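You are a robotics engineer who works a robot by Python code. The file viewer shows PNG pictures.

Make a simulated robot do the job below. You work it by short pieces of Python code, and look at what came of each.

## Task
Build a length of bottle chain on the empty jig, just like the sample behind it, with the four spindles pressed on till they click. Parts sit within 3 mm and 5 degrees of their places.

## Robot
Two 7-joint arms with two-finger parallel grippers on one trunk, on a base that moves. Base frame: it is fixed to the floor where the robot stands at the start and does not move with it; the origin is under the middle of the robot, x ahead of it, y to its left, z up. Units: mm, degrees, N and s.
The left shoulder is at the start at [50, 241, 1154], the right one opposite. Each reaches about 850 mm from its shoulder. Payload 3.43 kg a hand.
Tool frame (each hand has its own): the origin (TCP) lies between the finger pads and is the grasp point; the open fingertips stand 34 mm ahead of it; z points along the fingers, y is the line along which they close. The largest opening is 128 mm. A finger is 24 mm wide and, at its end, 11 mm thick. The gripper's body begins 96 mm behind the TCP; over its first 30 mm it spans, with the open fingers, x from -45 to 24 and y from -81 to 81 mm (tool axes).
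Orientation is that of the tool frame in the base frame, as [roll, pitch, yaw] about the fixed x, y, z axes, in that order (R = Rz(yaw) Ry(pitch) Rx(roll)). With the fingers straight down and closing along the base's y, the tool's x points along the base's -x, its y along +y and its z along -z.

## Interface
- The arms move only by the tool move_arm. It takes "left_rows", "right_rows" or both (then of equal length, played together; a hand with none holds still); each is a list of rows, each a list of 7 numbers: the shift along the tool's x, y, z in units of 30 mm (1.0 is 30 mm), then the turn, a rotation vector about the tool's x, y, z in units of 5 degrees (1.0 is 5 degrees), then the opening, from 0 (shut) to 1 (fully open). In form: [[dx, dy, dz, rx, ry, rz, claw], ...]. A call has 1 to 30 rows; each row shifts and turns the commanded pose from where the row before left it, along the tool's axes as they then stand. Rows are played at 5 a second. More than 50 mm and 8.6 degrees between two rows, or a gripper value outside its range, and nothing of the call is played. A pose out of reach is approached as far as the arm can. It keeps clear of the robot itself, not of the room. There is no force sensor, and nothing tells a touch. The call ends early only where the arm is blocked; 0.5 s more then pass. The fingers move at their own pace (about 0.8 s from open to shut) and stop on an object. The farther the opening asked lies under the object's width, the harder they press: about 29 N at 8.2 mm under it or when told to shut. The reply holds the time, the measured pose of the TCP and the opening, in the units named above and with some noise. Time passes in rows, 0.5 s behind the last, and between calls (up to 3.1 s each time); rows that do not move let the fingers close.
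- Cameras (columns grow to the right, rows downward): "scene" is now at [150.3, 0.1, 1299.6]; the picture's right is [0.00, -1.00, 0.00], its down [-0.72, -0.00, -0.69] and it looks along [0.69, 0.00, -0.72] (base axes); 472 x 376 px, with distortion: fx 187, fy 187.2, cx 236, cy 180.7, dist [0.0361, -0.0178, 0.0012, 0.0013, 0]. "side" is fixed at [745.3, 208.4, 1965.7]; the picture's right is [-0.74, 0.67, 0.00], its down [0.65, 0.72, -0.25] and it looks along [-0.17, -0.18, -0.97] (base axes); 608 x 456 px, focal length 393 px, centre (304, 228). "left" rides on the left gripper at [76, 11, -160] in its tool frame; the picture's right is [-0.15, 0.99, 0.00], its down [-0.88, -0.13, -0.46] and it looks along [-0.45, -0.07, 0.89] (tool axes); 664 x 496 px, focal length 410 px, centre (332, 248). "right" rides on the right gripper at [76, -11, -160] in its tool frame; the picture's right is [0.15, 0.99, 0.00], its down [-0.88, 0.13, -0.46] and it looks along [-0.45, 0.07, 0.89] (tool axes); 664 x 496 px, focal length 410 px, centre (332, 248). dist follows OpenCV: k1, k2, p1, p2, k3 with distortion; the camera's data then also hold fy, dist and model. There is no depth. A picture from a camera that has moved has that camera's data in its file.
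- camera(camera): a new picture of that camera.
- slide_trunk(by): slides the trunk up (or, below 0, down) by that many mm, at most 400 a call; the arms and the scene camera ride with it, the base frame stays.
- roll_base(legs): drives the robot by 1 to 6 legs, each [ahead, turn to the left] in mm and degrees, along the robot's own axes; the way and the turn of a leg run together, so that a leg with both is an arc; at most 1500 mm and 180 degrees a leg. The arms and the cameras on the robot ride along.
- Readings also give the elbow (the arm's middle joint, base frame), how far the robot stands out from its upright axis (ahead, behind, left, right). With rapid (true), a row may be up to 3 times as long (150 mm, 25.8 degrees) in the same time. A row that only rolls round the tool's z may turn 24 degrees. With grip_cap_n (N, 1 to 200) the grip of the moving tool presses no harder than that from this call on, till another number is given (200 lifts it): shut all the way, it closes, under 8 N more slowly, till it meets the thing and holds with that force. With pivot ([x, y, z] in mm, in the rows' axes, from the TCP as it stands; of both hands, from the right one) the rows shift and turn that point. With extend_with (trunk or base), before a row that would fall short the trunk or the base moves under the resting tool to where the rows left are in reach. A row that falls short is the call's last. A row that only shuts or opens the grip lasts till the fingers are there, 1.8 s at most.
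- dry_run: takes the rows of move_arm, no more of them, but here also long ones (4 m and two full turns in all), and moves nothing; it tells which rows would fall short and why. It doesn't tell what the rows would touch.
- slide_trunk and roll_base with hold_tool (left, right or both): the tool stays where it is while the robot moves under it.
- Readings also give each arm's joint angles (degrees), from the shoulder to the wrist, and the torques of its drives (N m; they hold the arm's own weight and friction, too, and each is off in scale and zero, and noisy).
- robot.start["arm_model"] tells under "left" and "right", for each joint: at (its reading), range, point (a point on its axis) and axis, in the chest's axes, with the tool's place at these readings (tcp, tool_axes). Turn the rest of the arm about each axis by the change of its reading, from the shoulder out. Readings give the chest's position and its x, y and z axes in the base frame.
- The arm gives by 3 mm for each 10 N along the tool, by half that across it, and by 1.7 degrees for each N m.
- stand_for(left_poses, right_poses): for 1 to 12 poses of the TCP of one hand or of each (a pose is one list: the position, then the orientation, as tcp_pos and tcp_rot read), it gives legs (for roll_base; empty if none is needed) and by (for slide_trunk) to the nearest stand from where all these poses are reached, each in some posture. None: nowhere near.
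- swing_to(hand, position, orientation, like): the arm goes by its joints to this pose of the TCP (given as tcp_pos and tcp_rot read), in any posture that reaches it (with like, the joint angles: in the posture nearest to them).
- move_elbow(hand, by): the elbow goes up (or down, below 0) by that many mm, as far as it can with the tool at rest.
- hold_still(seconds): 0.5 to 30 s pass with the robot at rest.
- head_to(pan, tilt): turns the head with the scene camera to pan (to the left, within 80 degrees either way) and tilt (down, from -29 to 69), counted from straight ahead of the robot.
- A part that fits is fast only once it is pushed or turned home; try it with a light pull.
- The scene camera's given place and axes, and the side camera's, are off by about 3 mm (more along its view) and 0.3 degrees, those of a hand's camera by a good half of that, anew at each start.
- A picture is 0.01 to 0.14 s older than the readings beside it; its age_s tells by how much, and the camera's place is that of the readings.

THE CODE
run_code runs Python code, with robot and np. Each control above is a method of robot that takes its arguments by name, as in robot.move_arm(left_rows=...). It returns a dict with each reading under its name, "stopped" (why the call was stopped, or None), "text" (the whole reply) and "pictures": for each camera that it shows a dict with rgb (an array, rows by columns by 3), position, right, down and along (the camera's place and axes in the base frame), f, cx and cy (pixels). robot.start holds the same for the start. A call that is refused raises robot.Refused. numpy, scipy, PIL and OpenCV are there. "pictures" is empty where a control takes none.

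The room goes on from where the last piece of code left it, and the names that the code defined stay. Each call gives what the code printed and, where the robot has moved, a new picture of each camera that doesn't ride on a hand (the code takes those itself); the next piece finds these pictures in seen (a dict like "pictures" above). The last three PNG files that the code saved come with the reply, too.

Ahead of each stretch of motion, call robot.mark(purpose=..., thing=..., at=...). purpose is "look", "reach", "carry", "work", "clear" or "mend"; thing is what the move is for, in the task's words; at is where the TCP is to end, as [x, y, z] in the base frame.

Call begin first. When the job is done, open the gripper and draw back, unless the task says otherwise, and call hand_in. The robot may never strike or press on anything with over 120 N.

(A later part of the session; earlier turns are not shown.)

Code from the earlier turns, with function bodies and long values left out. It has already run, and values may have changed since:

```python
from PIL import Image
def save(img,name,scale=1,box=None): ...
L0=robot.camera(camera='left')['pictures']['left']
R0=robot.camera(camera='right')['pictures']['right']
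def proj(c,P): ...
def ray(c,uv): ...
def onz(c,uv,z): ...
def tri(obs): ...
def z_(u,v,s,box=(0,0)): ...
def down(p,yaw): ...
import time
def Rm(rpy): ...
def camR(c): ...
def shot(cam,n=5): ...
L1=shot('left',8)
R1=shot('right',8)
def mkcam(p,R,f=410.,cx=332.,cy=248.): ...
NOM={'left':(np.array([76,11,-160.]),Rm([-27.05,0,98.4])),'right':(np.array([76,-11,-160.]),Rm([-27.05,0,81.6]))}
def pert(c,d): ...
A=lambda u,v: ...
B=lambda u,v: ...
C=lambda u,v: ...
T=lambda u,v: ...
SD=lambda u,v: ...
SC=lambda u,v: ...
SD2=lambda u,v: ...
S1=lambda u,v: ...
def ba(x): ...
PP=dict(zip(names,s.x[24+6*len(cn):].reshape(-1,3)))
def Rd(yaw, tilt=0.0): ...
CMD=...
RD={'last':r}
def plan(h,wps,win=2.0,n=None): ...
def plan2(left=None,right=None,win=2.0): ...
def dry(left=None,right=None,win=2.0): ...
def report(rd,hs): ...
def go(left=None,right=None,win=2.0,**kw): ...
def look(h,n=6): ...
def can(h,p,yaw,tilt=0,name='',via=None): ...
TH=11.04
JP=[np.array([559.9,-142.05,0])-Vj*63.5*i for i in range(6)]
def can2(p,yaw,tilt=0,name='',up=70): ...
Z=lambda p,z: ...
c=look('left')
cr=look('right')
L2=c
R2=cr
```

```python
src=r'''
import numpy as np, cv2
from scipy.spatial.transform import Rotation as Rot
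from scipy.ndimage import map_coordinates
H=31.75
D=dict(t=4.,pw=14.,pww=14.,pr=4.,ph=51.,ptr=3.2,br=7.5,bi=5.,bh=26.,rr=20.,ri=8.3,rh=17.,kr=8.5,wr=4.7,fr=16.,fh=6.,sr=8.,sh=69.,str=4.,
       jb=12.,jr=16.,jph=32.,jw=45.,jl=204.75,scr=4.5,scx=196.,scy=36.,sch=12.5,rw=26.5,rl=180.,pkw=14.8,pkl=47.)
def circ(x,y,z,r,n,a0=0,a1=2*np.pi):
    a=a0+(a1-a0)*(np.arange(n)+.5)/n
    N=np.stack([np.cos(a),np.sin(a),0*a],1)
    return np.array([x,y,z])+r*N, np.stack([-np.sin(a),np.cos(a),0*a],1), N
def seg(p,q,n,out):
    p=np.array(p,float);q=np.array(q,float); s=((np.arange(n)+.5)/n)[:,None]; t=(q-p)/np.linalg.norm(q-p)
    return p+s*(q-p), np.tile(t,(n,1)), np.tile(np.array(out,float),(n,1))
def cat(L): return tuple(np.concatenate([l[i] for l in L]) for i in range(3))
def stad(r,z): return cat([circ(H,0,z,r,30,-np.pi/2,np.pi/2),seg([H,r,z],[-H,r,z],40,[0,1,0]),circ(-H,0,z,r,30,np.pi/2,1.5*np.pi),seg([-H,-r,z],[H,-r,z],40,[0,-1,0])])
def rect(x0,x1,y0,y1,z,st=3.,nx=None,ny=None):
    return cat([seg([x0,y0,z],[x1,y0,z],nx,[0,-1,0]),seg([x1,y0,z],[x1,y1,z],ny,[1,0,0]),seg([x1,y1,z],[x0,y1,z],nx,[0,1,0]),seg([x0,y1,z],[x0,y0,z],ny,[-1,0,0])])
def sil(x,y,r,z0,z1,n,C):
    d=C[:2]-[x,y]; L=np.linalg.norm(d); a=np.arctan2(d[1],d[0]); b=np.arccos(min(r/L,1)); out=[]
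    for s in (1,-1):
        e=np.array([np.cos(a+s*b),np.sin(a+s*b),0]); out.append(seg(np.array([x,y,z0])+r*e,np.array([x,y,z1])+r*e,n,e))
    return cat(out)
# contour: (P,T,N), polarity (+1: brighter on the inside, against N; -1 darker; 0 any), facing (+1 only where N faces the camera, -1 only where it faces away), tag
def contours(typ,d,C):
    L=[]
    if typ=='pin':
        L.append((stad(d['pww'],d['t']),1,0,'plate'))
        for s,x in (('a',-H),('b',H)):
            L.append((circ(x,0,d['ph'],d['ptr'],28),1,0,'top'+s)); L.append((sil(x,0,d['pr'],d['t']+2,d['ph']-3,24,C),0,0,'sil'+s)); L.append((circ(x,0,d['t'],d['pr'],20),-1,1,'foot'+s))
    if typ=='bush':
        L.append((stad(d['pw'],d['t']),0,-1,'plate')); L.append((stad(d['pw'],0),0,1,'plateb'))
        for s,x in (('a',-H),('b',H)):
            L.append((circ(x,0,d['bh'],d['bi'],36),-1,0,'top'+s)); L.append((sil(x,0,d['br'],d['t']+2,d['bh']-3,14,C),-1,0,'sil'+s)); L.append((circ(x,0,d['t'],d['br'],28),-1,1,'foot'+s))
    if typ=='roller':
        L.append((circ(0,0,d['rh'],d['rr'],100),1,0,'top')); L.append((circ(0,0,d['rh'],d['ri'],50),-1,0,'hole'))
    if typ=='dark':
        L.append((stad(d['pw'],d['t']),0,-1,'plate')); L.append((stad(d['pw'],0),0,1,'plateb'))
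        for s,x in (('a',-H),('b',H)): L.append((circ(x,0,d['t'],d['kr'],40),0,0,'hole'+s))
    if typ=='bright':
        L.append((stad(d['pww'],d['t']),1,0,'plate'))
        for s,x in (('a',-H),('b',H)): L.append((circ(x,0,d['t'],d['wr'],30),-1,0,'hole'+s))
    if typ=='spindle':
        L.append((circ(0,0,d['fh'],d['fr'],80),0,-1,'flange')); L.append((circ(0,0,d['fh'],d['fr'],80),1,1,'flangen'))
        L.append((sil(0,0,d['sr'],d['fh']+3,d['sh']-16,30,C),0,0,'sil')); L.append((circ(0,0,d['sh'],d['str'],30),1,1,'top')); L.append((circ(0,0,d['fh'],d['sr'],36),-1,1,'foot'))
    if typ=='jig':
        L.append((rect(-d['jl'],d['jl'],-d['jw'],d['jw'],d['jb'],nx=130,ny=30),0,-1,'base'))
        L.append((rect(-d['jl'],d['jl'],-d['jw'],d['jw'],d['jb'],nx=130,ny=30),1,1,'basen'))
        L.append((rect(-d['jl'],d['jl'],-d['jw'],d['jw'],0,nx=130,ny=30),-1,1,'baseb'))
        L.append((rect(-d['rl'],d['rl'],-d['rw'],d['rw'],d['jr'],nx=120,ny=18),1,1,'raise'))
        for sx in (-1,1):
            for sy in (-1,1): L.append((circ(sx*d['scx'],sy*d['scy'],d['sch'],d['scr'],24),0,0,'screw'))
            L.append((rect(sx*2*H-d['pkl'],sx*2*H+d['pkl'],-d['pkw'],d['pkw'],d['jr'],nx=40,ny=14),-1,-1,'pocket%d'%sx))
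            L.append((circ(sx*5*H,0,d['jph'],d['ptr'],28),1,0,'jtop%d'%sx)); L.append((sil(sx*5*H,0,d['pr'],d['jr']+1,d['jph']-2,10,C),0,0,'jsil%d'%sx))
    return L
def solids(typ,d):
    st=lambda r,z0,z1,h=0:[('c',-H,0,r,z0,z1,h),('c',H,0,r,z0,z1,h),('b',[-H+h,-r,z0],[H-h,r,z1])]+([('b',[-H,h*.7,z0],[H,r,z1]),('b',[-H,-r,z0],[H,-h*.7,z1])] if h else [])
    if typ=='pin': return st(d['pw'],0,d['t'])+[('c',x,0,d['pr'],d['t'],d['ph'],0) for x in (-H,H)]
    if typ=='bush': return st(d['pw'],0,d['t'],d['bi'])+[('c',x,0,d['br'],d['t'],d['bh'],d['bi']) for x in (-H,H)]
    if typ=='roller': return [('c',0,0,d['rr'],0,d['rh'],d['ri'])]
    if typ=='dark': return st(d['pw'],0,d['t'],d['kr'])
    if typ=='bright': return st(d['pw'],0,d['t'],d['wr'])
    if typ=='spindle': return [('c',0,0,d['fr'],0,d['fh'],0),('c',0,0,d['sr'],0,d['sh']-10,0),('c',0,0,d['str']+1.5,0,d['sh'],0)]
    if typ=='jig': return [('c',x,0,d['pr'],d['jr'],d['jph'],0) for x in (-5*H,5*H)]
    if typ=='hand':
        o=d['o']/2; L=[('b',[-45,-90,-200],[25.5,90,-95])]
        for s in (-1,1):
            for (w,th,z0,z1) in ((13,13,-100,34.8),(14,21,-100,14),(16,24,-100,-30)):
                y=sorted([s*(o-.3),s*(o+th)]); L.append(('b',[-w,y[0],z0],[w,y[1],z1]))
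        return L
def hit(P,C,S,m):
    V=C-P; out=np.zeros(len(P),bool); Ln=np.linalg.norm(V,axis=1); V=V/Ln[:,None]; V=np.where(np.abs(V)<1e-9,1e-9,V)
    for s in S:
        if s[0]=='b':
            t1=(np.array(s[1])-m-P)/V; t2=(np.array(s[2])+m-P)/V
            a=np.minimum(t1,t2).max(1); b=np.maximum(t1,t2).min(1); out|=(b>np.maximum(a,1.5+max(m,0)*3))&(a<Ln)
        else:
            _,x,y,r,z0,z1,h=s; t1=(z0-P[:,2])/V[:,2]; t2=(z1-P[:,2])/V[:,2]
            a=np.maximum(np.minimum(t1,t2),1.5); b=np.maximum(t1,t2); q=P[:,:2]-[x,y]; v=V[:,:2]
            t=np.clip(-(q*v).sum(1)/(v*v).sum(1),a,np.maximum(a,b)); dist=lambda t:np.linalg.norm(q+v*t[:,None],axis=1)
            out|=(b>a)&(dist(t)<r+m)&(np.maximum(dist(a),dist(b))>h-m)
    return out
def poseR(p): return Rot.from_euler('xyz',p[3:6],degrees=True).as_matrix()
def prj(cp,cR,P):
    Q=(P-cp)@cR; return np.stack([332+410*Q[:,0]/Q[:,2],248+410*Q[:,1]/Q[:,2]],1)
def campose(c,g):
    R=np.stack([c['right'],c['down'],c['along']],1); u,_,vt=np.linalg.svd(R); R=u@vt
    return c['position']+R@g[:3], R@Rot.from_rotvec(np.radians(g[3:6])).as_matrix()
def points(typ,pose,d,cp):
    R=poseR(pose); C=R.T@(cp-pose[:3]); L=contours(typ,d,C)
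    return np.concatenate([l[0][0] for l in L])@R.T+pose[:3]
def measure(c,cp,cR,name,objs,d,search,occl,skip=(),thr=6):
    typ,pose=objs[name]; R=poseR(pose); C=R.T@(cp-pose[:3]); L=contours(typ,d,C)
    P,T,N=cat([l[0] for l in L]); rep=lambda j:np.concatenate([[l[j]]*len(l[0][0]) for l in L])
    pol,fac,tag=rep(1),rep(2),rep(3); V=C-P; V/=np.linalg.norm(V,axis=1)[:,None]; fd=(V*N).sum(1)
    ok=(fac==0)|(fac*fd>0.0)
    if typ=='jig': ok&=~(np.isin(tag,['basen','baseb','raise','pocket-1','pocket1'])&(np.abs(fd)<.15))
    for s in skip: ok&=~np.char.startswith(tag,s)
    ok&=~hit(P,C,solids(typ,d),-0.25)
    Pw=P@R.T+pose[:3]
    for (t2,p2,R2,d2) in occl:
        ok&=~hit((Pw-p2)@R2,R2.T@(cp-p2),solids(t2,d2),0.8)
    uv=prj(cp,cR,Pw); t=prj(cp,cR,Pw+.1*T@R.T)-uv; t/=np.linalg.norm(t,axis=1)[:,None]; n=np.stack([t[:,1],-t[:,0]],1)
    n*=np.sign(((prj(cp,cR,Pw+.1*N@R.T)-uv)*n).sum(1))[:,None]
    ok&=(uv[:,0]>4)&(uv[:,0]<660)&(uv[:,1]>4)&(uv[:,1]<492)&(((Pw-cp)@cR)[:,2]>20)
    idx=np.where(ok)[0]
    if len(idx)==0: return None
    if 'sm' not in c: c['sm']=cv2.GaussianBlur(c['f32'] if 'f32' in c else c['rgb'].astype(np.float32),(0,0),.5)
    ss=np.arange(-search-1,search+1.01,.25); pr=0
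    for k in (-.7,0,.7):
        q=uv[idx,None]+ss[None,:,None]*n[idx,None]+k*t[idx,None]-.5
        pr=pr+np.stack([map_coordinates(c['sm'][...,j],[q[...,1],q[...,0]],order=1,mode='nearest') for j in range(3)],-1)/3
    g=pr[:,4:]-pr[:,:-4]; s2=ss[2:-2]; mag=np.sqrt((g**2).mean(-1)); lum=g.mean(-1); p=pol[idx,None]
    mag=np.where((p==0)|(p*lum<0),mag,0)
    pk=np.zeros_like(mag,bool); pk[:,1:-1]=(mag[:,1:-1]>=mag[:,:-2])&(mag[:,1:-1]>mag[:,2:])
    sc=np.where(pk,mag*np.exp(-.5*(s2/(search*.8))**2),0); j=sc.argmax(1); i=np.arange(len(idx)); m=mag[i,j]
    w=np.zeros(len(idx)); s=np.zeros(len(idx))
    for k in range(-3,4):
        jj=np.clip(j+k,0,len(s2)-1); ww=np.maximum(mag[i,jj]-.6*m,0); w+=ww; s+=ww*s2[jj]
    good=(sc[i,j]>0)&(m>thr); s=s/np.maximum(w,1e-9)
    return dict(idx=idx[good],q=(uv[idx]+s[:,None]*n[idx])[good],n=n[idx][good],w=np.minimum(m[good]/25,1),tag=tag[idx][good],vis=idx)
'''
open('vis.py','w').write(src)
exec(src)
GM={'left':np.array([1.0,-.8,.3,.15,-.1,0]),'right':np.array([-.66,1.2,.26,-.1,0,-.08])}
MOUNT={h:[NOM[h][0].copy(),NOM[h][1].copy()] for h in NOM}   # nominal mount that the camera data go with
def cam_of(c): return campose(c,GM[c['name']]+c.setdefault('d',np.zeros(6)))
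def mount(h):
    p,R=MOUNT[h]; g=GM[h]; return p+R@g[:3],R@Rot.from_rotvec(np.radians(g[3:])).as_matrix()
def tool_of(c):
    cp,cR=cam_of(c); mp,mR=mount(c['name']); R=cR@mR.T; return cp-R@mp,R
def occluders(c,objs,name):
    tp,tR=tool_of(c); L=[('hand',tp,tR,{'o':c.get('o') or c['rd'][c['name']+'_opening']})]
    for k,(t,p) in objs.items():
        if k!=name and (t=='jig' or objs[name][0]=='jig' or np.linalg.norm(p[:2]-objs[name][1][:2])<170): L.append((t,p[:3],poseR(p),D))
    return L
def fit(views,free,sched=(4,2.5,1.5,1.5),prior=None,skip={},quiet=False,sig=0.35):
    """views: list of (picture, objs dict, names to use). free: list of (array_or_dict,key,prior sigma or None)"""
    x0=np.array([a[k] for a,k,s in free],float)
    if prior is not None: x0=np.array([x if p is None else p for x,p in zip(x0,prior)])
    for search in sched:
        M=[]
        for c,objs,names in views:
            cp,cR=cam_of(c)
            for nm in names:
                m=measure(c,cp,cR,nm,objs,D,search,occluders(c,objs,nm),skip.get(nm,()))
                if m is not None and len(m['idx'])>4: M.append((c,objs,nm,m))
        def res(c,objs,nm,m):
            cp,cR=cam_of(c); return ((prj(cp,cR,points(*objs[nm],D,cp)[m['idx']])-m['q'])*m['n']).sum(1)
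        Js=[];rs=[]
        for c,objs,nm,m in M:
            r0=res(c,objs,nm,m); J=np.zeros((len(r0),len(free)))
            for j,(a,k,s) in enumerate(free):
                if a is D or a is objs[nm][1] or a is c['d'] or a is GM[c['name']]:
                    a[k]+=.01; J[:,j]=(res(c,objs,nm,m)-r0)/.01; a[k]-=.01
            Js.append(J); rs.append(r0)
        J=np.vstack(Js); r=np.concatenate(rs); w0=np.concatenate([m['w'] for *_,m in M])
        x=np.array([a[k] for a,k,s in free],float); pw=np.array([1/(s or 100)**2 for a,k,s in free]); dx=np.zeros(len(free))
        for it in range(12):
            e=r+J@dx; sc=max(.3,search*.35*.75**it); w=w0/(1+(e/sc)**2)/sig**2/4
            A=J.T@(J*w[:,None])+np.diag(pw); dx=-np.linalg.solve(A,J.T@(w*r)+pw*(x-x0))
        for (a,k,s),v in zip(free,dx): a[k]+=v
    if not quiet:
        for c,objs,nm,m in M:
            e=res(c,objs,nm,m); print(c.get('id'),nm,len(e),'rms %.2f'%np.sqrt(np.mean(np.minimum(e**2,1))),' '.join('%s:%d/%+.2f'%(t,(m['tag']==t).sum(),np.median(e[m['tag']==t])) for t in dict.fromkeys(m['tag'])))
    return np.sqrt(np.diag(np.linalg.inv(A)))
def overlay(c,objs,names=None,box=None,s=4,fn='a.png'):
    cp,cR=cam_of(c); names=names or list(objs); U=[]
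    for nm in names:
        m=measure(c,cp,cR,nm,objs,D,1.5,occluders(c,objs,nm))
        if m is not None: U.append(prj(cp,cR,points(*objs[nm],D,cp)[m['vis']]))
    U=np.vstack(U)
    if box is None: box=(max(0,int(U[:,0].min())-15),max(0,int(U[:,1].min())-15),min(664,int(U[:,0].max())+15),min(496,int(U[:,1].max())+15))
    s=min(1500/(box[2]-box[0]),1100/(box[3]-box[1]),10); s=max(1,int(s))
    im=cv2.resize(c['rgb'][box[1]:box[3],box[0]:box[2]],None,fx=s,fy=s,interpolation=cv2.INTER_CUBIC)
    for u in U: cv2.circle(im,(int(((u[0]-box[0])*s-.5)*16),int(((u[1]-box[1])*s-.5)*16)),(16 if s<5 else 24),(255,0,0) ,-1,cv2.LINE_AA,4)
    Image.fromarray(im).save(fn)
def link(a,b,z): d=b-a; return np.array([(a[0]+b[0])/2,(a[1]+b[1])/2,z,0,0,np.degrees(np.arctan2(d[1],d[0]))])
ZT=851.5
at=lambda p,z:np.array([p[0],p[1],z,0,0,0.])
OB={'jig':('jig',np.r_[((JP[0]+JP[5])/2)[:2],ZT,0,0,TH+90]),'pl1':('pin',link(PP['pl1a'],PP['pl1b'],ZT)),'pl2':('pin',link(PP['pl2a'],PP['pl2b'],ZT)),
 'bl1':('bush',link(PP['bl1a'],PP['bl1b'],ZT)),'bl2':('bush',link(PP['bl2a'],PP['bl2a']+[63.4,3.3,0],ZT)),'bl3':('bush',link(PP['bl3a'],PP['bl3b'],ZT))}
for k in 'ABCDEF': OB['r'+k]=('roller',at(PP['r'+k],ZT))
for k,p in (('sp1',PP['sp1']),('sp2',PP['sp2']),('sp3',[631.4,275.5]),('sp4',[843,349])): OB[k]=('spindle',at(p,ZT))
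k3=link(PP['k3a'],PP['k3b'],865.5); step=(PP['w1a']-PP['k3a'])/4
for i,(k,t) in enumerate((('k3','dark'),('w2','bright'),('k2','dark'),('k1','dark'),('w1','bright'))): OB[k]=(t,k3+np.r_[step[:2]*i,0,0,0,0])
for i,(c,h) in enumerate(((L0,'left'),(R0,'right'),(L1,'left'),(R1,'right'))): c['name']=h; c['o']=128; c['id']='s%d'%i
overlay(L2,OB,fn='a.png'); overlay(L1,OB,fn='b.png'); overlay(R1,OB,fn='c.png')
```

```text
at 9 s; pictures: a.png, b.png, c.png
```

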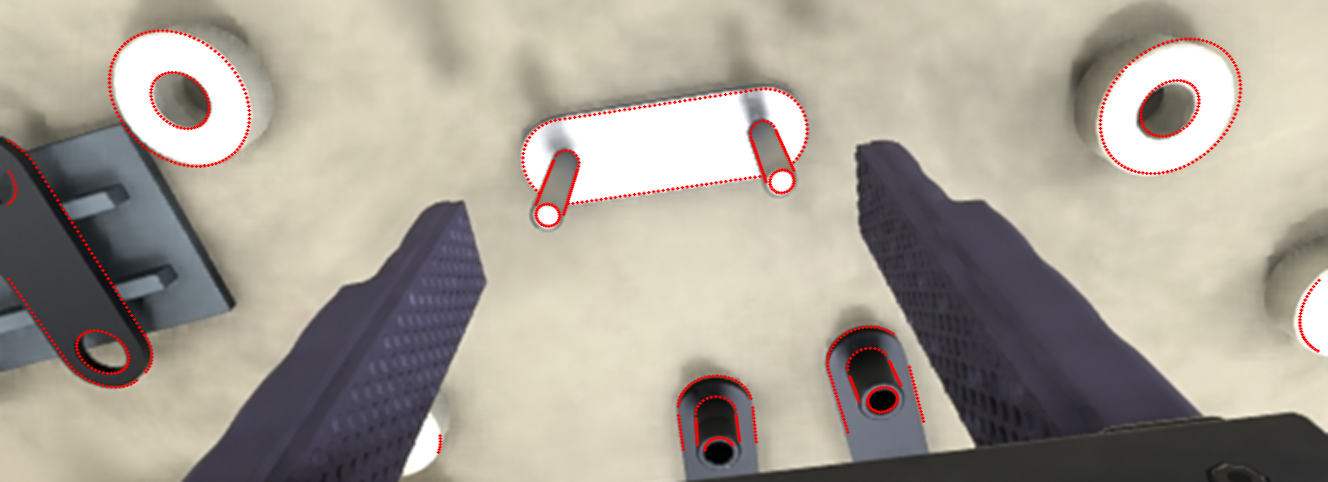

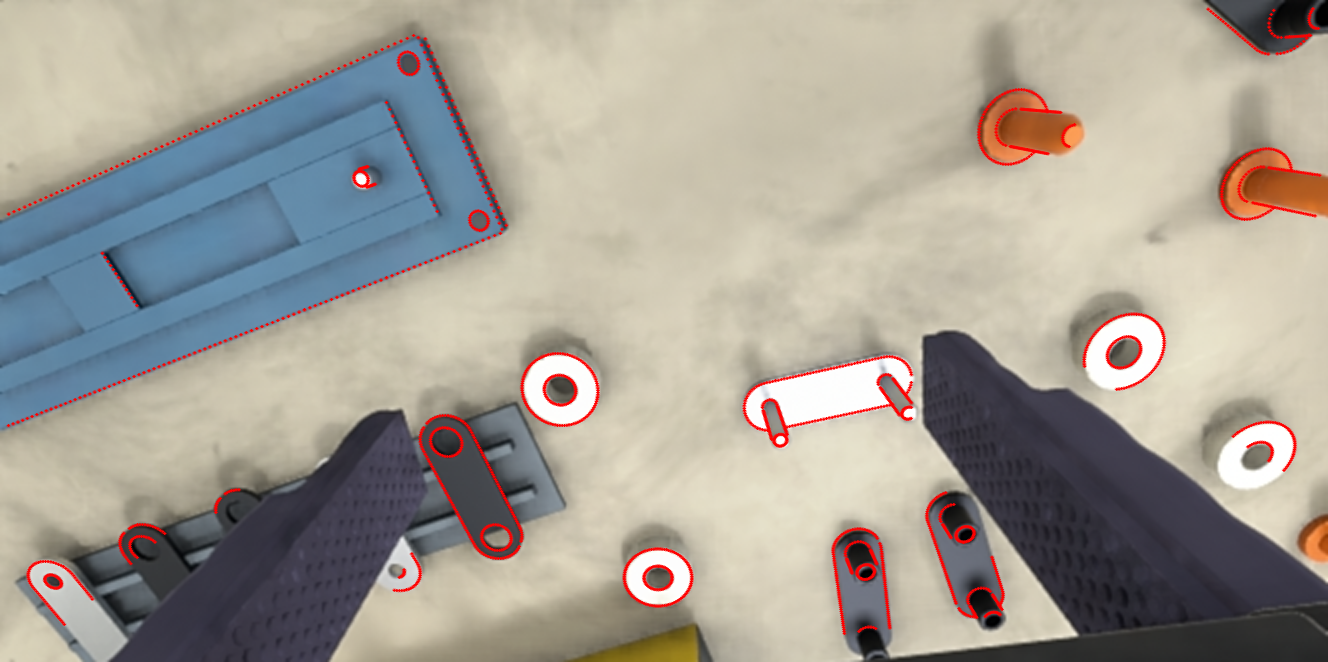

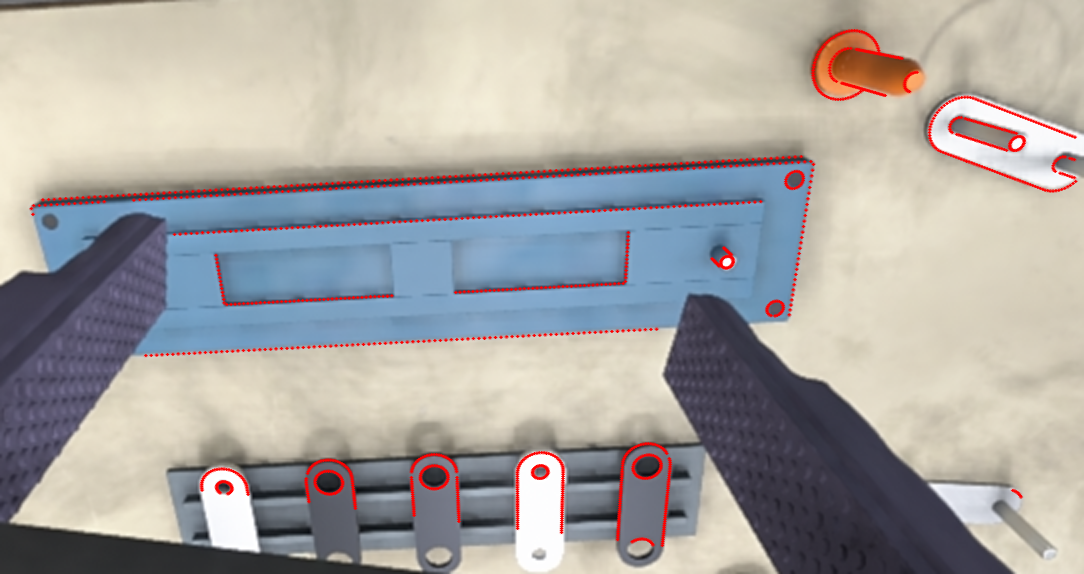

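```python
import inspect
class Tie:
    def __init__(s,arrs): s.a=arrs
    def __getitem__(s,k): return s.a[0][k]
    def __setitem__(s,k,v):
        d=v-s.a[0][k]
        for a in s.a: a[k]+=d
def fit(views,free,sched=(4,2.5,1.5,1.5),prior=None,skip={},quiet=False,sig=0.35):
    x0=np.array([f[3] if len(f)>3 else f[0][f[1]] for f in free],float); free=[f[:3] for f in free]
    for search in sched:
        M=[]
        for c,objs,names in views:
            cp,cR=cam_of(c)
            for nm in names:
                m=measure(c,cp,cR,nm,objs,D,search,occluders(c,objs,nm),skip.get(nm,()))
                if m is not None and len(m['idx'])>8: M.append((c,objs,nm,m))
        def res(c,objs,nm,m):
            cp,cR=cam_of(c); return ((prj(cp,cR,points(*objs[nm],D,cp)[m['idx']])-m['q'])*m['n']).sum(1)
        Js=[];rs=[]
        for c,objs,nm,m in M:
            r0=res(c,objs,nm,m); J=np.zeros((len(r0),len(free)))
            for j,(a,k,s) in enumerate(free):
                if a is D or a is objs[nm][1] or a is c['d'] or a is GM[c['name']] or isinstance(a,Tie):
                    a[k]+=.01; J[:,j]=(res(c,objs,nm,m)-r0)/.01; a[k]-=.01
            Js.append(J); rs.append(r0)
        J=np.vstack(Js); r=np.concatenate(rs); w0=np.concatenate([m['w'] for *_,m in M])
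        x=np.array([a[k] for a,k,s in free],float); pw=np.array([1/(s or 100)**2 for a,k,s in free]); dx=np.zeros(len(free))
        for it in range(12):
            e=r+J@dx; sc=max(.3,search*.5*.75**it); w=w0/(1+(e/sc)**2)/sig**2/4
            A=J.T@(J*w[:,None])+np.diag(pw); dx=-np.linalg.solve(A,J.T@(w*r)+pw*(x-x0))
        for (a,k,s),v in zip(free,dx): a[k]+=v
    if not quiet:
        for c,objs,nm,m in M:
            e=res(c,objs,nm,m); print(c.get('id'),nm,len(e),'rms %.2f'%np.sqrt(np.mean(np.minimum(e**2,1))),' '.join('%s:%d/%+.2f'%(t,(m['tag']==t).sum(),np.median(e[m['tag']==t])) for t in dict.fromkeys(m['tag'])))
    return np.sqrt(np.diag(np.linalg.inv(A)))
def fr_obj(o,keys=None,s=5):
    keys=keys or ((0,1) if o[0] in('roller','spindle') else (0,1,5)); return [(o[1],k,s) for k in keys]
def fr_cam(c,sp=.6,sr=.08): c.setdefault('d',np.zeros(6)); return [(c['d'],k,sp if k<3 else sr,0.) for k in range(6)]
fr_mount=lambda h:[(GM[h],k,1.6 if k<3 else .17,0.) for k in range(6)]
rack=['k3','w2','k2','k1','w1']
pics=[L0,R0,L1,R1,L2,R2]
free=[(Tie([o[1] for k,o in OB.items() if k not in rack]),2,None),(Tie([OB[k][1] for k in rack]),2,None)]
for o in OB.values(): free+=fr_obj(o)
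for c in pics: free+=fr_cam(c)
free+=fr_mount('left')+fr_mount('right')+[(D,k,1.) for k in D]
t0=time.time()
sg=fit([(c,OB,list(OB)) for c in pics],free,sched=(3,2.5,2,1.5,1.5)); print(time.time()-t0)
print({k:round(float(v),2) for k,v in D.items()}); print(GM)
for c in pics: print(c['id'],c['d'])
for k,o in OB.items(): print(k,o[1])
```

```text
s0 jig 95 rms 0.09 basen:34/-0.07 baseb:39/+0.03 raise:22/+0.08
s0 pl1 23 rms 0.25 plate:23/+0.26
s0 bl1 280 rms 0.32 plate:57/+0.07 plateb:67/-0.13 topa:36/+0.10 sila:28/-0.10 foota:14/-0.02 topb:36/+0.13 silb:28/+0.12 footb:14/+0.11
s0 rA 150 rms 0.24 top:100/+0.19 hole:50/-0.04
s0 rB 150 rms 0.20 top:100/+0.05 hole:50/-0.02
s0 sp1 157 rms 0.25 flange:28/-0.01 flangen:37/-0.04 sil:60/+0.02 top:15/+0.08 foot:17/+0.08
s0 sp2 157 rms 0.20 flange:28/+0.01 flangen:36/-0.07 sil:60/+0.09 top:15/+0.01 foot:18/+0.09
s0 sp3 71 rms 0.25 flange:10/+0.05 flangen:38/+0.11 sil:5/+0.02 foot:18/+0.10
s1 jig 123 rms 0.18 basen:44/-0.13 baseb:53/+0.10 raise:2/+0.42 screw:24/-0.26
s1 pl1 300 rms 0.24 plate:128/-0.12 topa:28/+0.13 sila:48/-0.04 foota:10/+0.26 topb:28/-0.04 silb:48/-0.01 footb:10/+0.38
s1 rA 104 rms 0.22 top:64/-0.01 hole:40/+0.21
s1 rB 150 rms 0.21 top:100/-0.06 hole:50/+0.16
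s1 sp1 157 rms 0.20 flange:26/+0.04 flangen:38/+0.09 sil:60/+0.10 top:15/-0.05 foot:18/+0.05
s2 jig 352 rms 0.32 base:166/-0.19 basen:30/-0.01 baseb:30/+0.03 raise:18/+0.01 screw:48/-0.01 pocket1:14/+0.03 jtop1:28/-0.26 jsil1:18/-0.67
s2 pl2 270 rms 0.22 plate:117/-0.06 topa:28/-0.02 sila:48/+0.12 foota:10/+0.35 topb:15/+0.03 silb:43/+0.18 footb:9/+0.21
s2 bl1 68 rms 0.29 plate:10/+0.10 plateb:25/-0.04 topb:9/-0.25 silb:14/+0.29 footb:10/-0.13
s2 bl2 190 rms 0.18 plate:40/+0.02 plateb:65/-0.03 topa:36/+0.19 sila:28/+0.03 foota:14/+0.05 footb:7/+0.05
s2 bl3 186 rms 0.19 plate:32/+0.19 plateb:56/-0.05 topa:28/+0.16 sila:14/+0.11 foota:9/-0.02 topb:9/+0.33 silb:24/+0.15 footb:14/+0.13
s2 rC 150 rms 0.17 top:100/+0.06 hole:50/+0.05
s2 rD 150 rms 0.18 top:100/-0.01 hole:50/+0.14
s2 rE 135 rms 0.18 top:85/-0.05 hole:50/+0.05
s2 rF 78 rms 0.22 top:51/-0.12 hole:27/+0.05
s2 sp2 157 rms 0.24 flange:28/-0.20 flangen:37/+0.19 sil:60/-0.08 top:15/+0.03 foot:17/-0.08
s2 sp3 131 rms 0.15 flange:28/-0.02 flangen:32/-0.03 sil:53/-0.00 foot:18/+0.06
s2 k3 201 rms 0.44 plate:65/+0.03 plateb:67/-0.09 holea:35/-0.26 holeb:34/+0.78
s2 w2 35 rms 0.28 plate:27/+0.15 holeb:8/-0.37
s2 k2 17 rms 0.17 plate:9/+0.23 plateb:8/+0.02
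s2 k1 49 rms 0.31 plate:16/+0.19 plateb:16/+0.01 holea:17/+0.01
s2 w1 91 rms 0.16 plate:61/-0.10 holea:30/-0.08
s3 jig 695 rms 0.21 base:126/+0.07 basen:127/+0.15 baseb:130/-0.05 raise:104/-0.03 screw:52/+0.10 pocket-1:54/-0.03 pocket1:54/-0.04 jtop1:28/-0.24 jsil1:20/-0.09
s3 pl1 221 rms 0.25 plate:118/+0.18 topa:27/+0.27 sila:48/-0.08 foota:10/+0.10 silb:8/-0.09 footb:10/+0.10
s3 pl2 11 rms 0.55 plate:11/+0.10
s3 sp1 157 rms 0.21 flange:28/-0.18 flangen:37/+0.00 sil:60/-0.07 top:15/-0.03 foot:17/+0.03
s3 k3 159 rms 0.52 plate:34/-0.04 plateb:66/+0.56 holea:40/+0.09 holeb:19/-0.03
s3 w2 122 rms 0.45 plate:92/-0.49 holea:30/+0.17
s3 k2 103 rms 0.38 plate:34/-0.12 plateb:29/-0.22 holea:40/+0.09
s3 k1 95 rms 0.40 plate:12/-0.15 plateb:43/-0.15 holea:40/+0.06
s3 w1 71 rms 0.25 plate:41/-0.16 holea:30/+0.15
0 pl2 299 rms 0.27 plate:127/+0.09 topa:28/-0.04 sila:48/-0.15 foota:10/-0.02 topb:28/+0.04 silb:48/+0.02 footb:10/-0.11
0 bl2 105 rms 0.21 plate:22/+0.07 plateb:28/+0.06 topa:14/-0.23 sila:28/-0.04 foota:13/-0.26
0 bl3 135 rms 0.30 plate:15/+0.03 plateb:43/+0.03 topa:36/-0.46 sila:28/-0.05 foota:13/-0.22
0 rC 150 rms 0.33 top:100/+0.05 hole:50/-0.41
0 rE 150 rms 0.34 top:100/-0.04 hole:50/-0.38
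0 rF 30 rms 0.12 top:30/-0.06
0 k3 119 rms 0.33 plate:36/-0.09 plateb:45/-0.07 holea:5/+0.03 holeb:33/-0.42
1 jig 363 rms 0.22 base:32/+0.23 basen:94/+0.10 baseb:99/+0.01 raise:47/-0.03 screw:48/-0.35 pocket-1:41/+0.02 pocket1:2/-0.39
12.472095489501953
{'t': 4.2, 'pw': 14.49, 'pww': 14.63, 'pr': 4.42, 'ph': 52.17, 'ptr': 3.41, 'br': 7.59, 'bi': 4.73, 'bh': 27.24, 'rr': 19.84, 'ri': 8.12, 'rh': 16.55, 'kr': 8.08, 'wr': 4.34, 'fr': 14.85, 'fh': 6.91, 'sr': 7.65, 'sh': 68.84, 'str': 3.7, 'jb': 12.55, 'jr': 16.61, 'jph': 32.95, 'jw': 44.8, 'jl': 204.73, 'scr': 4.44, 'scx': 195.98, 'scy': 36.03, 'sch': 13.15, 'rw': 26.47, 'rl': 179.42, 'pkw': 15.81, 'pkl': 47.61}
{'left': array([ 1.16, -1.11, -0.47,  0.09, -0.11, -0.05]), 'right': array([-1.13,  0.53,  0.15, -0.18,  0.02, -0.06])}
s0 [ 0.42 -0.31  0.17  0.06  0.03 -0.02]
s1 [-0.18 -0.2   0.06  0.05 -0.04 -0.  ]
s2 [-0.05 -0.06  0.21 -0.01 -0.1   0.04]
s3 [-0.07  0.21  0.38 -0.07  0.01 -0.09]
0 [-0.21  0.22 -0.44 -0.03  0.05 -0.02]
1 [ 0.09  0.06 -0.42 -0.03  0.04  0.08]
jig [ 591.08 -298.16  851.18    0.      0.    101.15]
pl1 [485.47  -3.86 851.18   0.     0.    80.85]
pl2 [707.01  63.44 851.18   0.     0.    94.29]
bl1 [540.12 255.14 851.18   0.     0.    49.31]
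bl2 [843.54  76.6  851.18   0.     0.     2.62]
bl3 [825.35 139.39 851.18   0.     0.    14.21]
rA [399.32 223.44 851.18   0.     0.     0.  ]
rB [496.19 104.53 851.18   0.     0.     0.  ]
rC [677.89 -77.53 851.18   0.     0.     0.  ]
rD [802.17 -45.2  851.18   0.     0.     0.  ]
rE [703.87 214.45 851.18   0.     0.     0.  ]
rF [775.22 291.35 851.18   0.     0.     0.  ]
sp1 [ 460.35 -103.68  851.18    0.      0.      0.  ]
sp2 [587.45 158.62 851.18   0.     0.     0.  ]
sp3 [631.11 275.58 851.18   0.     0.     0.  ]
sp4 [843.   349.   851.18   0.     0.     0.  ]
k3 [ 727.65 -138.73  866.89    0.      0.     10.93]
w2 [ 740.21 -202.57  866.89    0.      0.     11.24]
k2 [ 752.12 -266.32  866.89    0.      0.     11.41]
k1 [ 765.49 -330.11  866.89    0.      0.     11.12]
w1 [ 777.98 -394.04  866.89    0.      0.     10.97]
at 9 s; pictures: none, as the robot has not moved
```

```python
def toolerr(c):
    tp,tR=tool_of(c); cm=c['cmd']; return tp-cm['p'],np.degrees(Rot.from_matrix(tR@cm['R'].T).as_rotvec())
print(toolerr(L2),toolerr(R2))
e,er=toolerr(L2)
o=OB['pl2'][1]; tgt=np.array([o[0],o[1],901.])-e; yaw=o[5]-90-er[2]; print(tgt,yaw)
robot.mark(purpose='reach',thing='pin link',at=[float(v) for v in tgt])
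rd=go(left=[dict(p=tgt,R=Rd(yaw),o=88,v=25)],win=1)
c=look('left'); L3=c
rd=robot.move_arm(left_rows=[[0,0,0,0,0,0,60/128]]); RD['last']=rd; CMD['left']['o']=60; report(rd,['left'])
c=look('left'); L4=c
save(L3['rgb'],'a.png',2); save(L4['rgb'],'b.png',2)
```

```text
(array([ 1.37, -0.57,  1.61]), array([ 0.08,  0.21, -0.22])) (array([-0.65, -2.6 , -0.72]), array([ 0.18, -0.03,  0.01]))
[705.63  64.01 899.39] 4.508976012517658
left cmd [705.63  64.01 899.39] read-cmd [-0.13  0.09 -2.19] rot [ 0.11 -0.09 -0.11] open 92.1 
   q [93.9, 54.7, -98.6, 99.4, 91.2, -84.3, 49.5] tau [12.42, 1.23, 6.6, -0.56, 0.11, -0.04, -0.26] elbow [479.7, 260.5, 1161.6]
t 10.6 stopped None chest [229.1, -219.1, 1152.6]
left cmd [705.63  64.01 899.39] read-cmd [-0.03  0.09 -2.29] rot [ 0.11 -0.09 -0.11] open 72.2 
   q [93.8, 54.7, -98.6, 99.3, 91.2, -84.3, 49.5] tau [13.16, 1.74, 6.89, -0.15, 0.14, -0.06, -0.21] elbow [479.7, 260.5, 1161.6]
t 11.2 stopped None chest [229.2, -219.0, 1152.6]
at 11 s; pictures: scene, side, a.png, b.png
```

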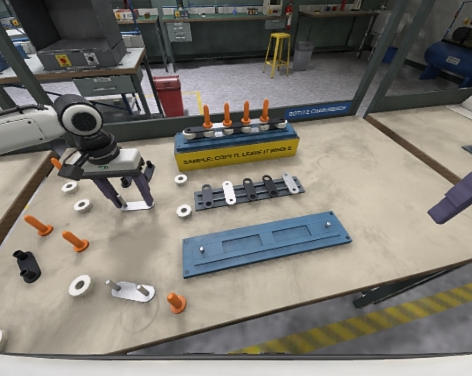

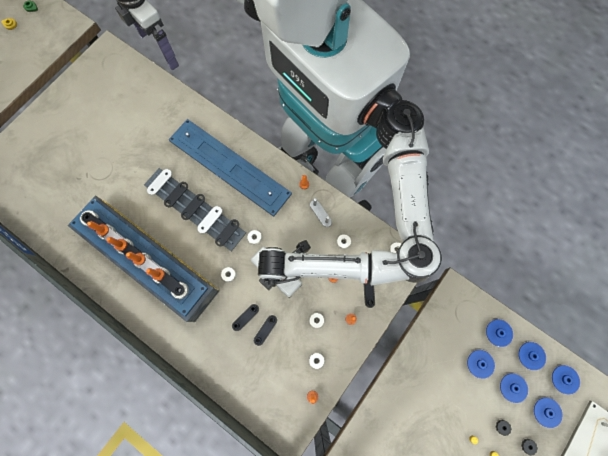

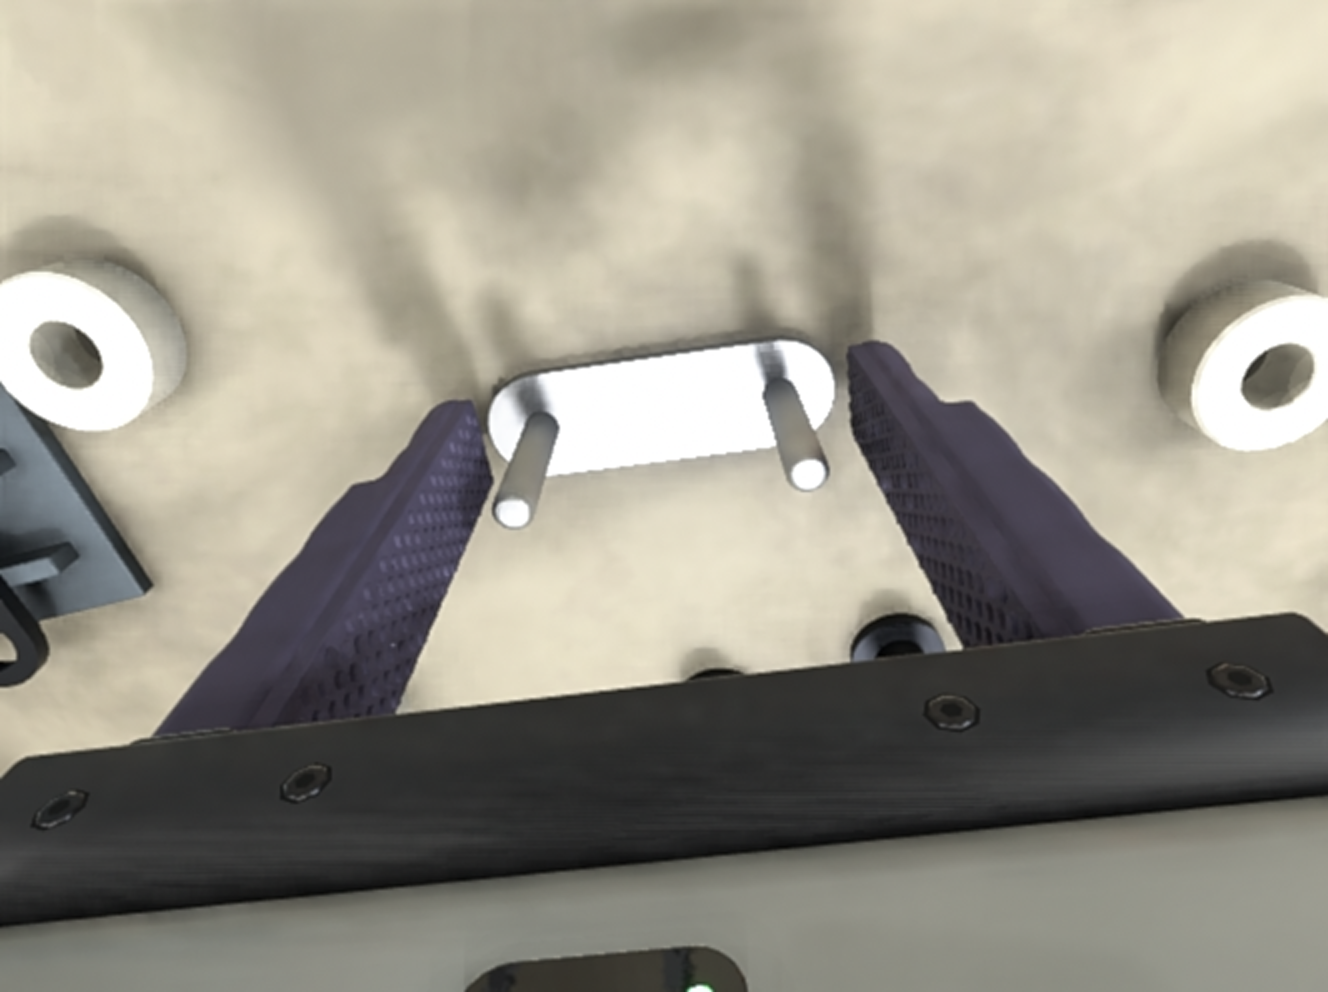

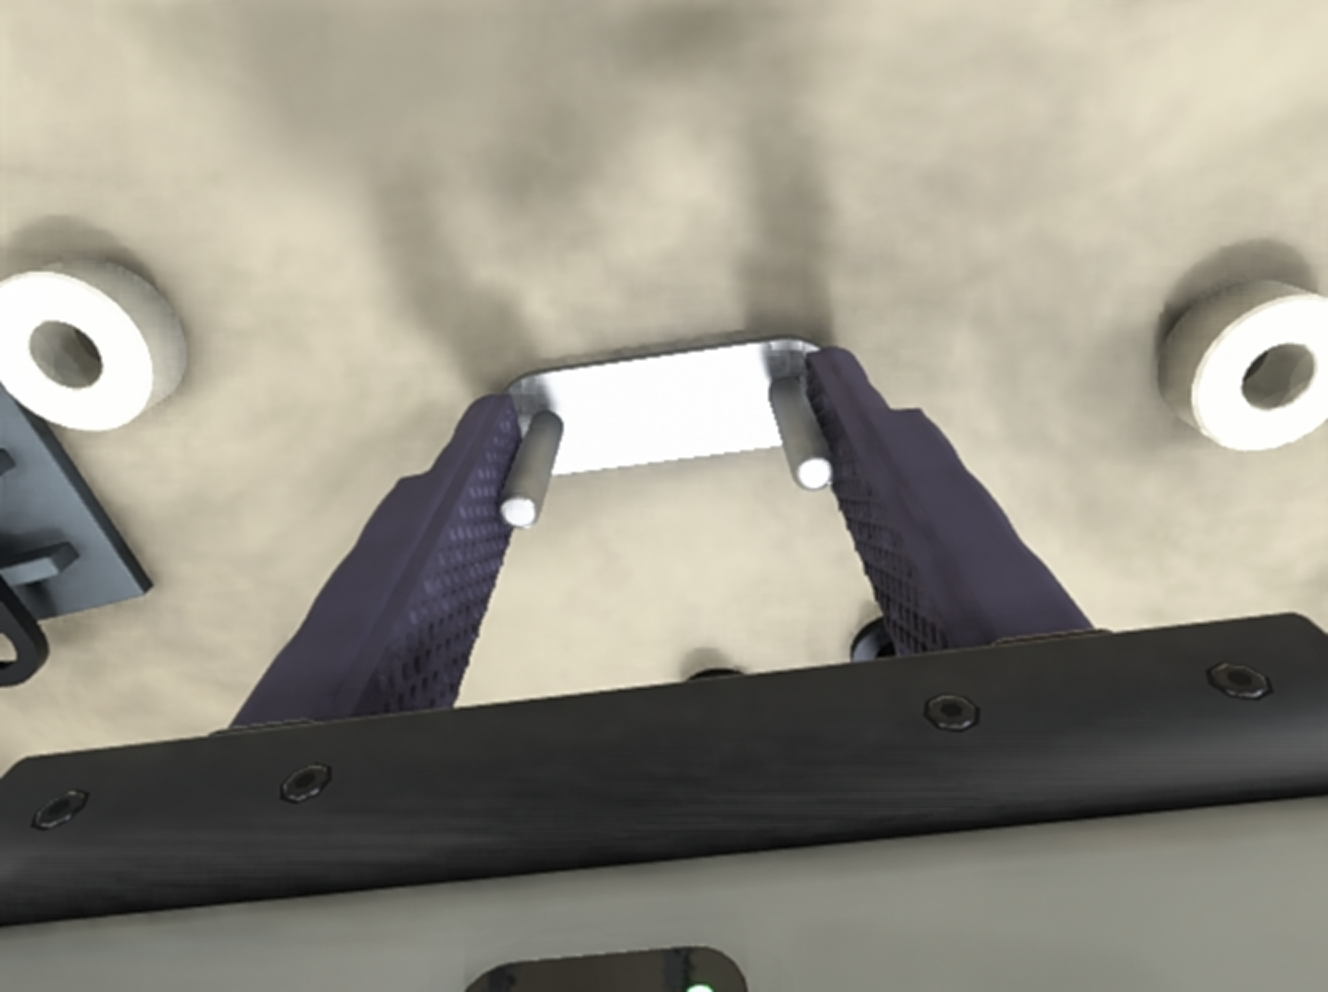

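```python
import copy
def cp_objs(ob): return {k:(t,p.copy()) for k,(t,p) in ob.items()}
OB0=cp_objs(OB)   # scene as at the start
fit([(L3,OB0,['pl2','rC','rE','bl3'])],fr_cam(L3,2,.15)); print(L3['d'],toolerr(L3))
O4=dict(OB0); O4['pl2']=('pin',OB0['pl2'][1].copy())
print(fit([(L4,O4,['pl2','rC','rE'])],fr_cam(L4,2,.15)+fr_obj(O4['pl2'],(0,1,2,3,4,5),2))); print(L4['d'],toolerr(L4)); print(O4['pl2'][1]-OB0['pl2'][1])
def in_tool(c,pose):
    tp,tR=tool_of(c); return tR.T@(pose[:3]-tp), tR.T@poseR(pose)
def from_tool(tp,tR,rel):
    return np.r_[tp+tR@rel[0],Rot.from_matrix(tR@rel[1]).as_euler('xyz',degrees=True)]
rel=in_tool(L4,O4['pl2'][1]); print(rel[0],Rot.from_matrix(rel[1]).as_euler('xyz',degrees=True))
for c in (L2,L3,L4):
    c2=dict(c); c2['d']=np.zeros(6); print('raw cam',toolerr(c2),'read',np.array(c['rd']['left_tcp_pos'])-c['cmd']['p'])
overlay(L4,O4,['pl2'],fn='a.png')
```

```text
2 pl2 298 rms 0.36 plate:127/+0.07 topa:28/-0.22 sila:48/-0.28 foota:9/-0.10 topb:28/-0.20 silb:48/-0.10 footb:10/-0.16
2 rC 124 rms 0.40 top:74/-0.09 hole:50/-0.53
2 rE 117 rms 0.48 top:67/-0.16 hole:50/-0.43
2 bl3 13 rms 0.05 plateb:13/-0.02
[ 0.53  1.12 -0.45 -0.11 -0.04 -0.02] (array([ 0.83, -0.06, -0.09]), array([ 0.1 , -0.22, -0.15]))
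3 pl2 231 rms 0.36 plate:93/+0.00 topa:28/-0.06 sila:47/-0.29 foota:9/-0.10 topb:24/+0.06 silb:24/-0.06 footb:6/-0.35
3 rC 123 rms 0.43 top:73/-0.03 hole:50/-0.63
3 rE 117 rms 0.51 top:67/-0.10 hole:50/-0.60
[0.47 0.45 0.1  0.13 0.09 0.02 0.12 0.15 0.25 0.17 0.17 0.11]
[ 0.5   1.5  -0.48 -0.01 -0.04 -0.01] (array([ 0.97, -0.03, -0.12]), array([ 0.09, -0.12, -0.15]))
[-0.2   1.32  0.22  0.27 -0.02 -0.01]
[-0.15  0.69 47.87] [-179.6    -0.06   90.08]
raw cam (array([ 1.3 , -0.51,  1.07]), array([ 0.05,  0.24, -0.27])) read [ 0.7 -0.7 -0.3]
raw cam (array([-0.31, -0.39, -1.16]), array([ 0.14, -0.11, -0.15])) read [-0.13  0.09 -2.19]
raw cam (array([-0.2 , -0.33, -1.25]), array([ 0.13, -0.11, -0.15])) read [-0.03  0.09 -2.29]
at 11 s; pictures: a.png
```

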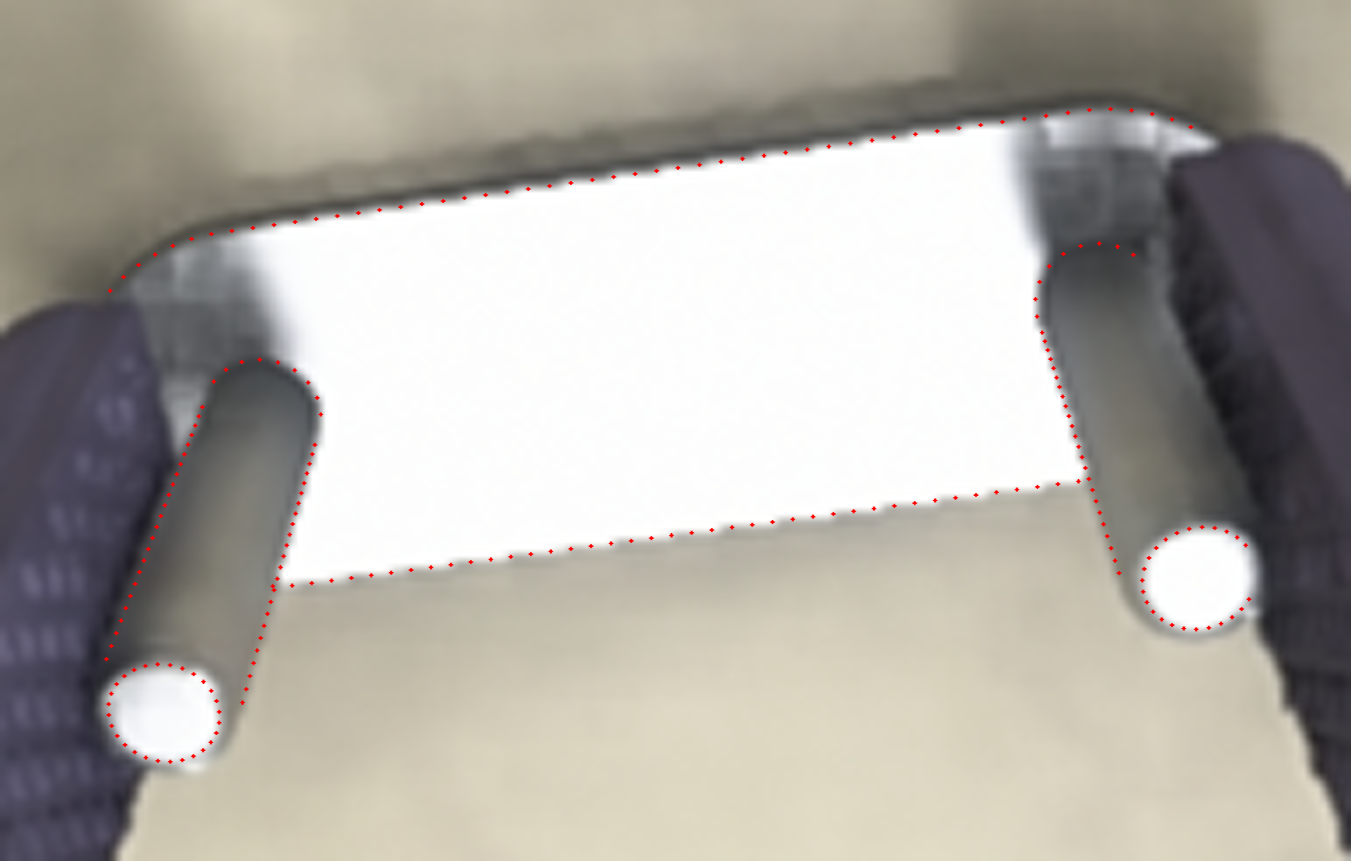

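```python
def fit(views,free,sched=(4,2.5,1.5,1.5),skip={},quiet=False,sig=0.35,sb=0.3):
    x0=np.array([f[3] if len(f)>3 else f[0][f[1]] for f in free],float); free=[f[:3] for f in free]; nf=len(free)
    for search in sched:
        M=[]
        for c,objs,names in views:
            cp,cR=cam_of(c)
            for nm in names:
                m=measure(c,cp,cR,nm,objs,D,search,occluders(c,objs,nm),skip.get(nm,()))
                if m is not None and len(m['idx'])>8: M.append((c,objs,nm,m))
        def res(c,objs,nm,m):
            cp,cR=cam_of(c); return ((prj(cp,cR,points(*objs[nm],D,cp)[m['idx']])-m['q'])*m['n']).sum(1)
        Js=[];rs=[];gid=[];ng=0
        for c,objs,nm,m in M:
            r0=res(c,objs,nm,m); J=np.zeros((len(r0),nf))
            for j,(a,k,s) in enumerate(free):
                if a is D or a is objs[nm][1] or a is c['d'] or a is GM[c['name']] or isinstance(a,Tie):
                    a[k]+=.01; J[:,j]=(res(c,objs,nm,m)-r0)/.01; a[k]-=.01
            u,g=np.unique(m['tag'],return_inverse=True); gid.append(g+ng); ng+=len(u)
            Js.append(J); rs.append(r0)
        J=np.vstack(Js); r=np.concatenate(rs); gid=np.concatenate(gid); w0=np.concatenate([m['w'] for *_,m in M])
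        x=np.array([a[k] for a,k,s in free],float); pw=np.array([1/(s or 100)**2 for a,k,s in free]); dx=np.zeros(nf); b=np.zeros(ng)
        for it in range(12):
            e=r+J@dx+b[gid]; sc=max(.3,search*.5*.75**it); w=w0/(1+(e/sc)**2)/sig**2/4
            Jw=J*w[:,None]; Bm=np.zeros((ng,nf)); np.add.at(Bm,gid,Jw); Dg=np.bincount(gid,w,ng)+1/sb**2; rg=np.bincount(gid,w*r,ng)
            A=J.T@Jw+np.diag(pw)-Bm.T@(Bm/Dg[:,None]); dx=-np.linalg.solve(A,Jw.T@r+pw*(x-x0)-Bm.T@(rg/Dg)); b=-(rg+Bm@dx)/Dg
        for (a,k,s),v in zip(free,dx): a[k]+=v
    if not quiet:
        for c,objs,nm,m in M:
            e=res(c,objs,nm,m); print(c.get('id'),nm,len(e),'rms %.2f'%np.sqrt(np.mean(np.minimum(e**2,1))),' '.join('%s:%d/%+.2f'%(t,(m['tag']==t).sum(),np.median(e[m['tag']==t])) for t in dict.fromkeys(m['tag'])))
    return np.sqrt(np.diag(np.linalg.inv(A)))
def jigpt(s,z=0.,y=0.):
    j=OB['jig'][1]; return j[:3]+poseR(j)@np.array([s,y,z])
def tool_for(pose,rel):
    R=poseR(pose)@rel[1].T; return pose[:3]-R@rel[0],R
yawof=lambda R:np.degrees(np.arctan2(-R[1,0],-R[0,0]))
HELD={'left':rel}
pk=jigpt(-63.5,D['jb']); yaw=OB['jig'][1][5]-90
p=np.array([pk[0]-.8,pk[1]-.5,pk[2]+47.9+12])
robot.mark(purpose='carry',thing='pin link',at=[float(p[0]),float(p[1]),float(pk[2]+47.9)])
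p0=CMD['left']['p']
w=[dict(p=p0+[0,0,60],v=30),dict(p=Z(p,958),R=Rd(yaw)),dict(p=p,v=15)]
dry(left=w); rd=go(left=w)
c=look('left'); L5=c; save(c['rgb'],'a.png',2)
```

```text
16 rows: every row is in reach
left cmd [ 602.55 -360.96  923.64] read-cmd [ 0.75 -1.54  0.36] rot [-0.18 -0.14 -0.25] open 72.2 
   q [95.6, -11.3, -95.1, 78.2, 96.6, -84.8, 100.5] tau [13.79, 2.96, 6.8, -0.6, -0.02, -0.03, -0.21] elbow [583.5, -60.3, 1183.3]
t 14.9 stopped None chest [228.0, -218.9, 1156.0]
at 15 s; pictures: scene, side, a.png
```

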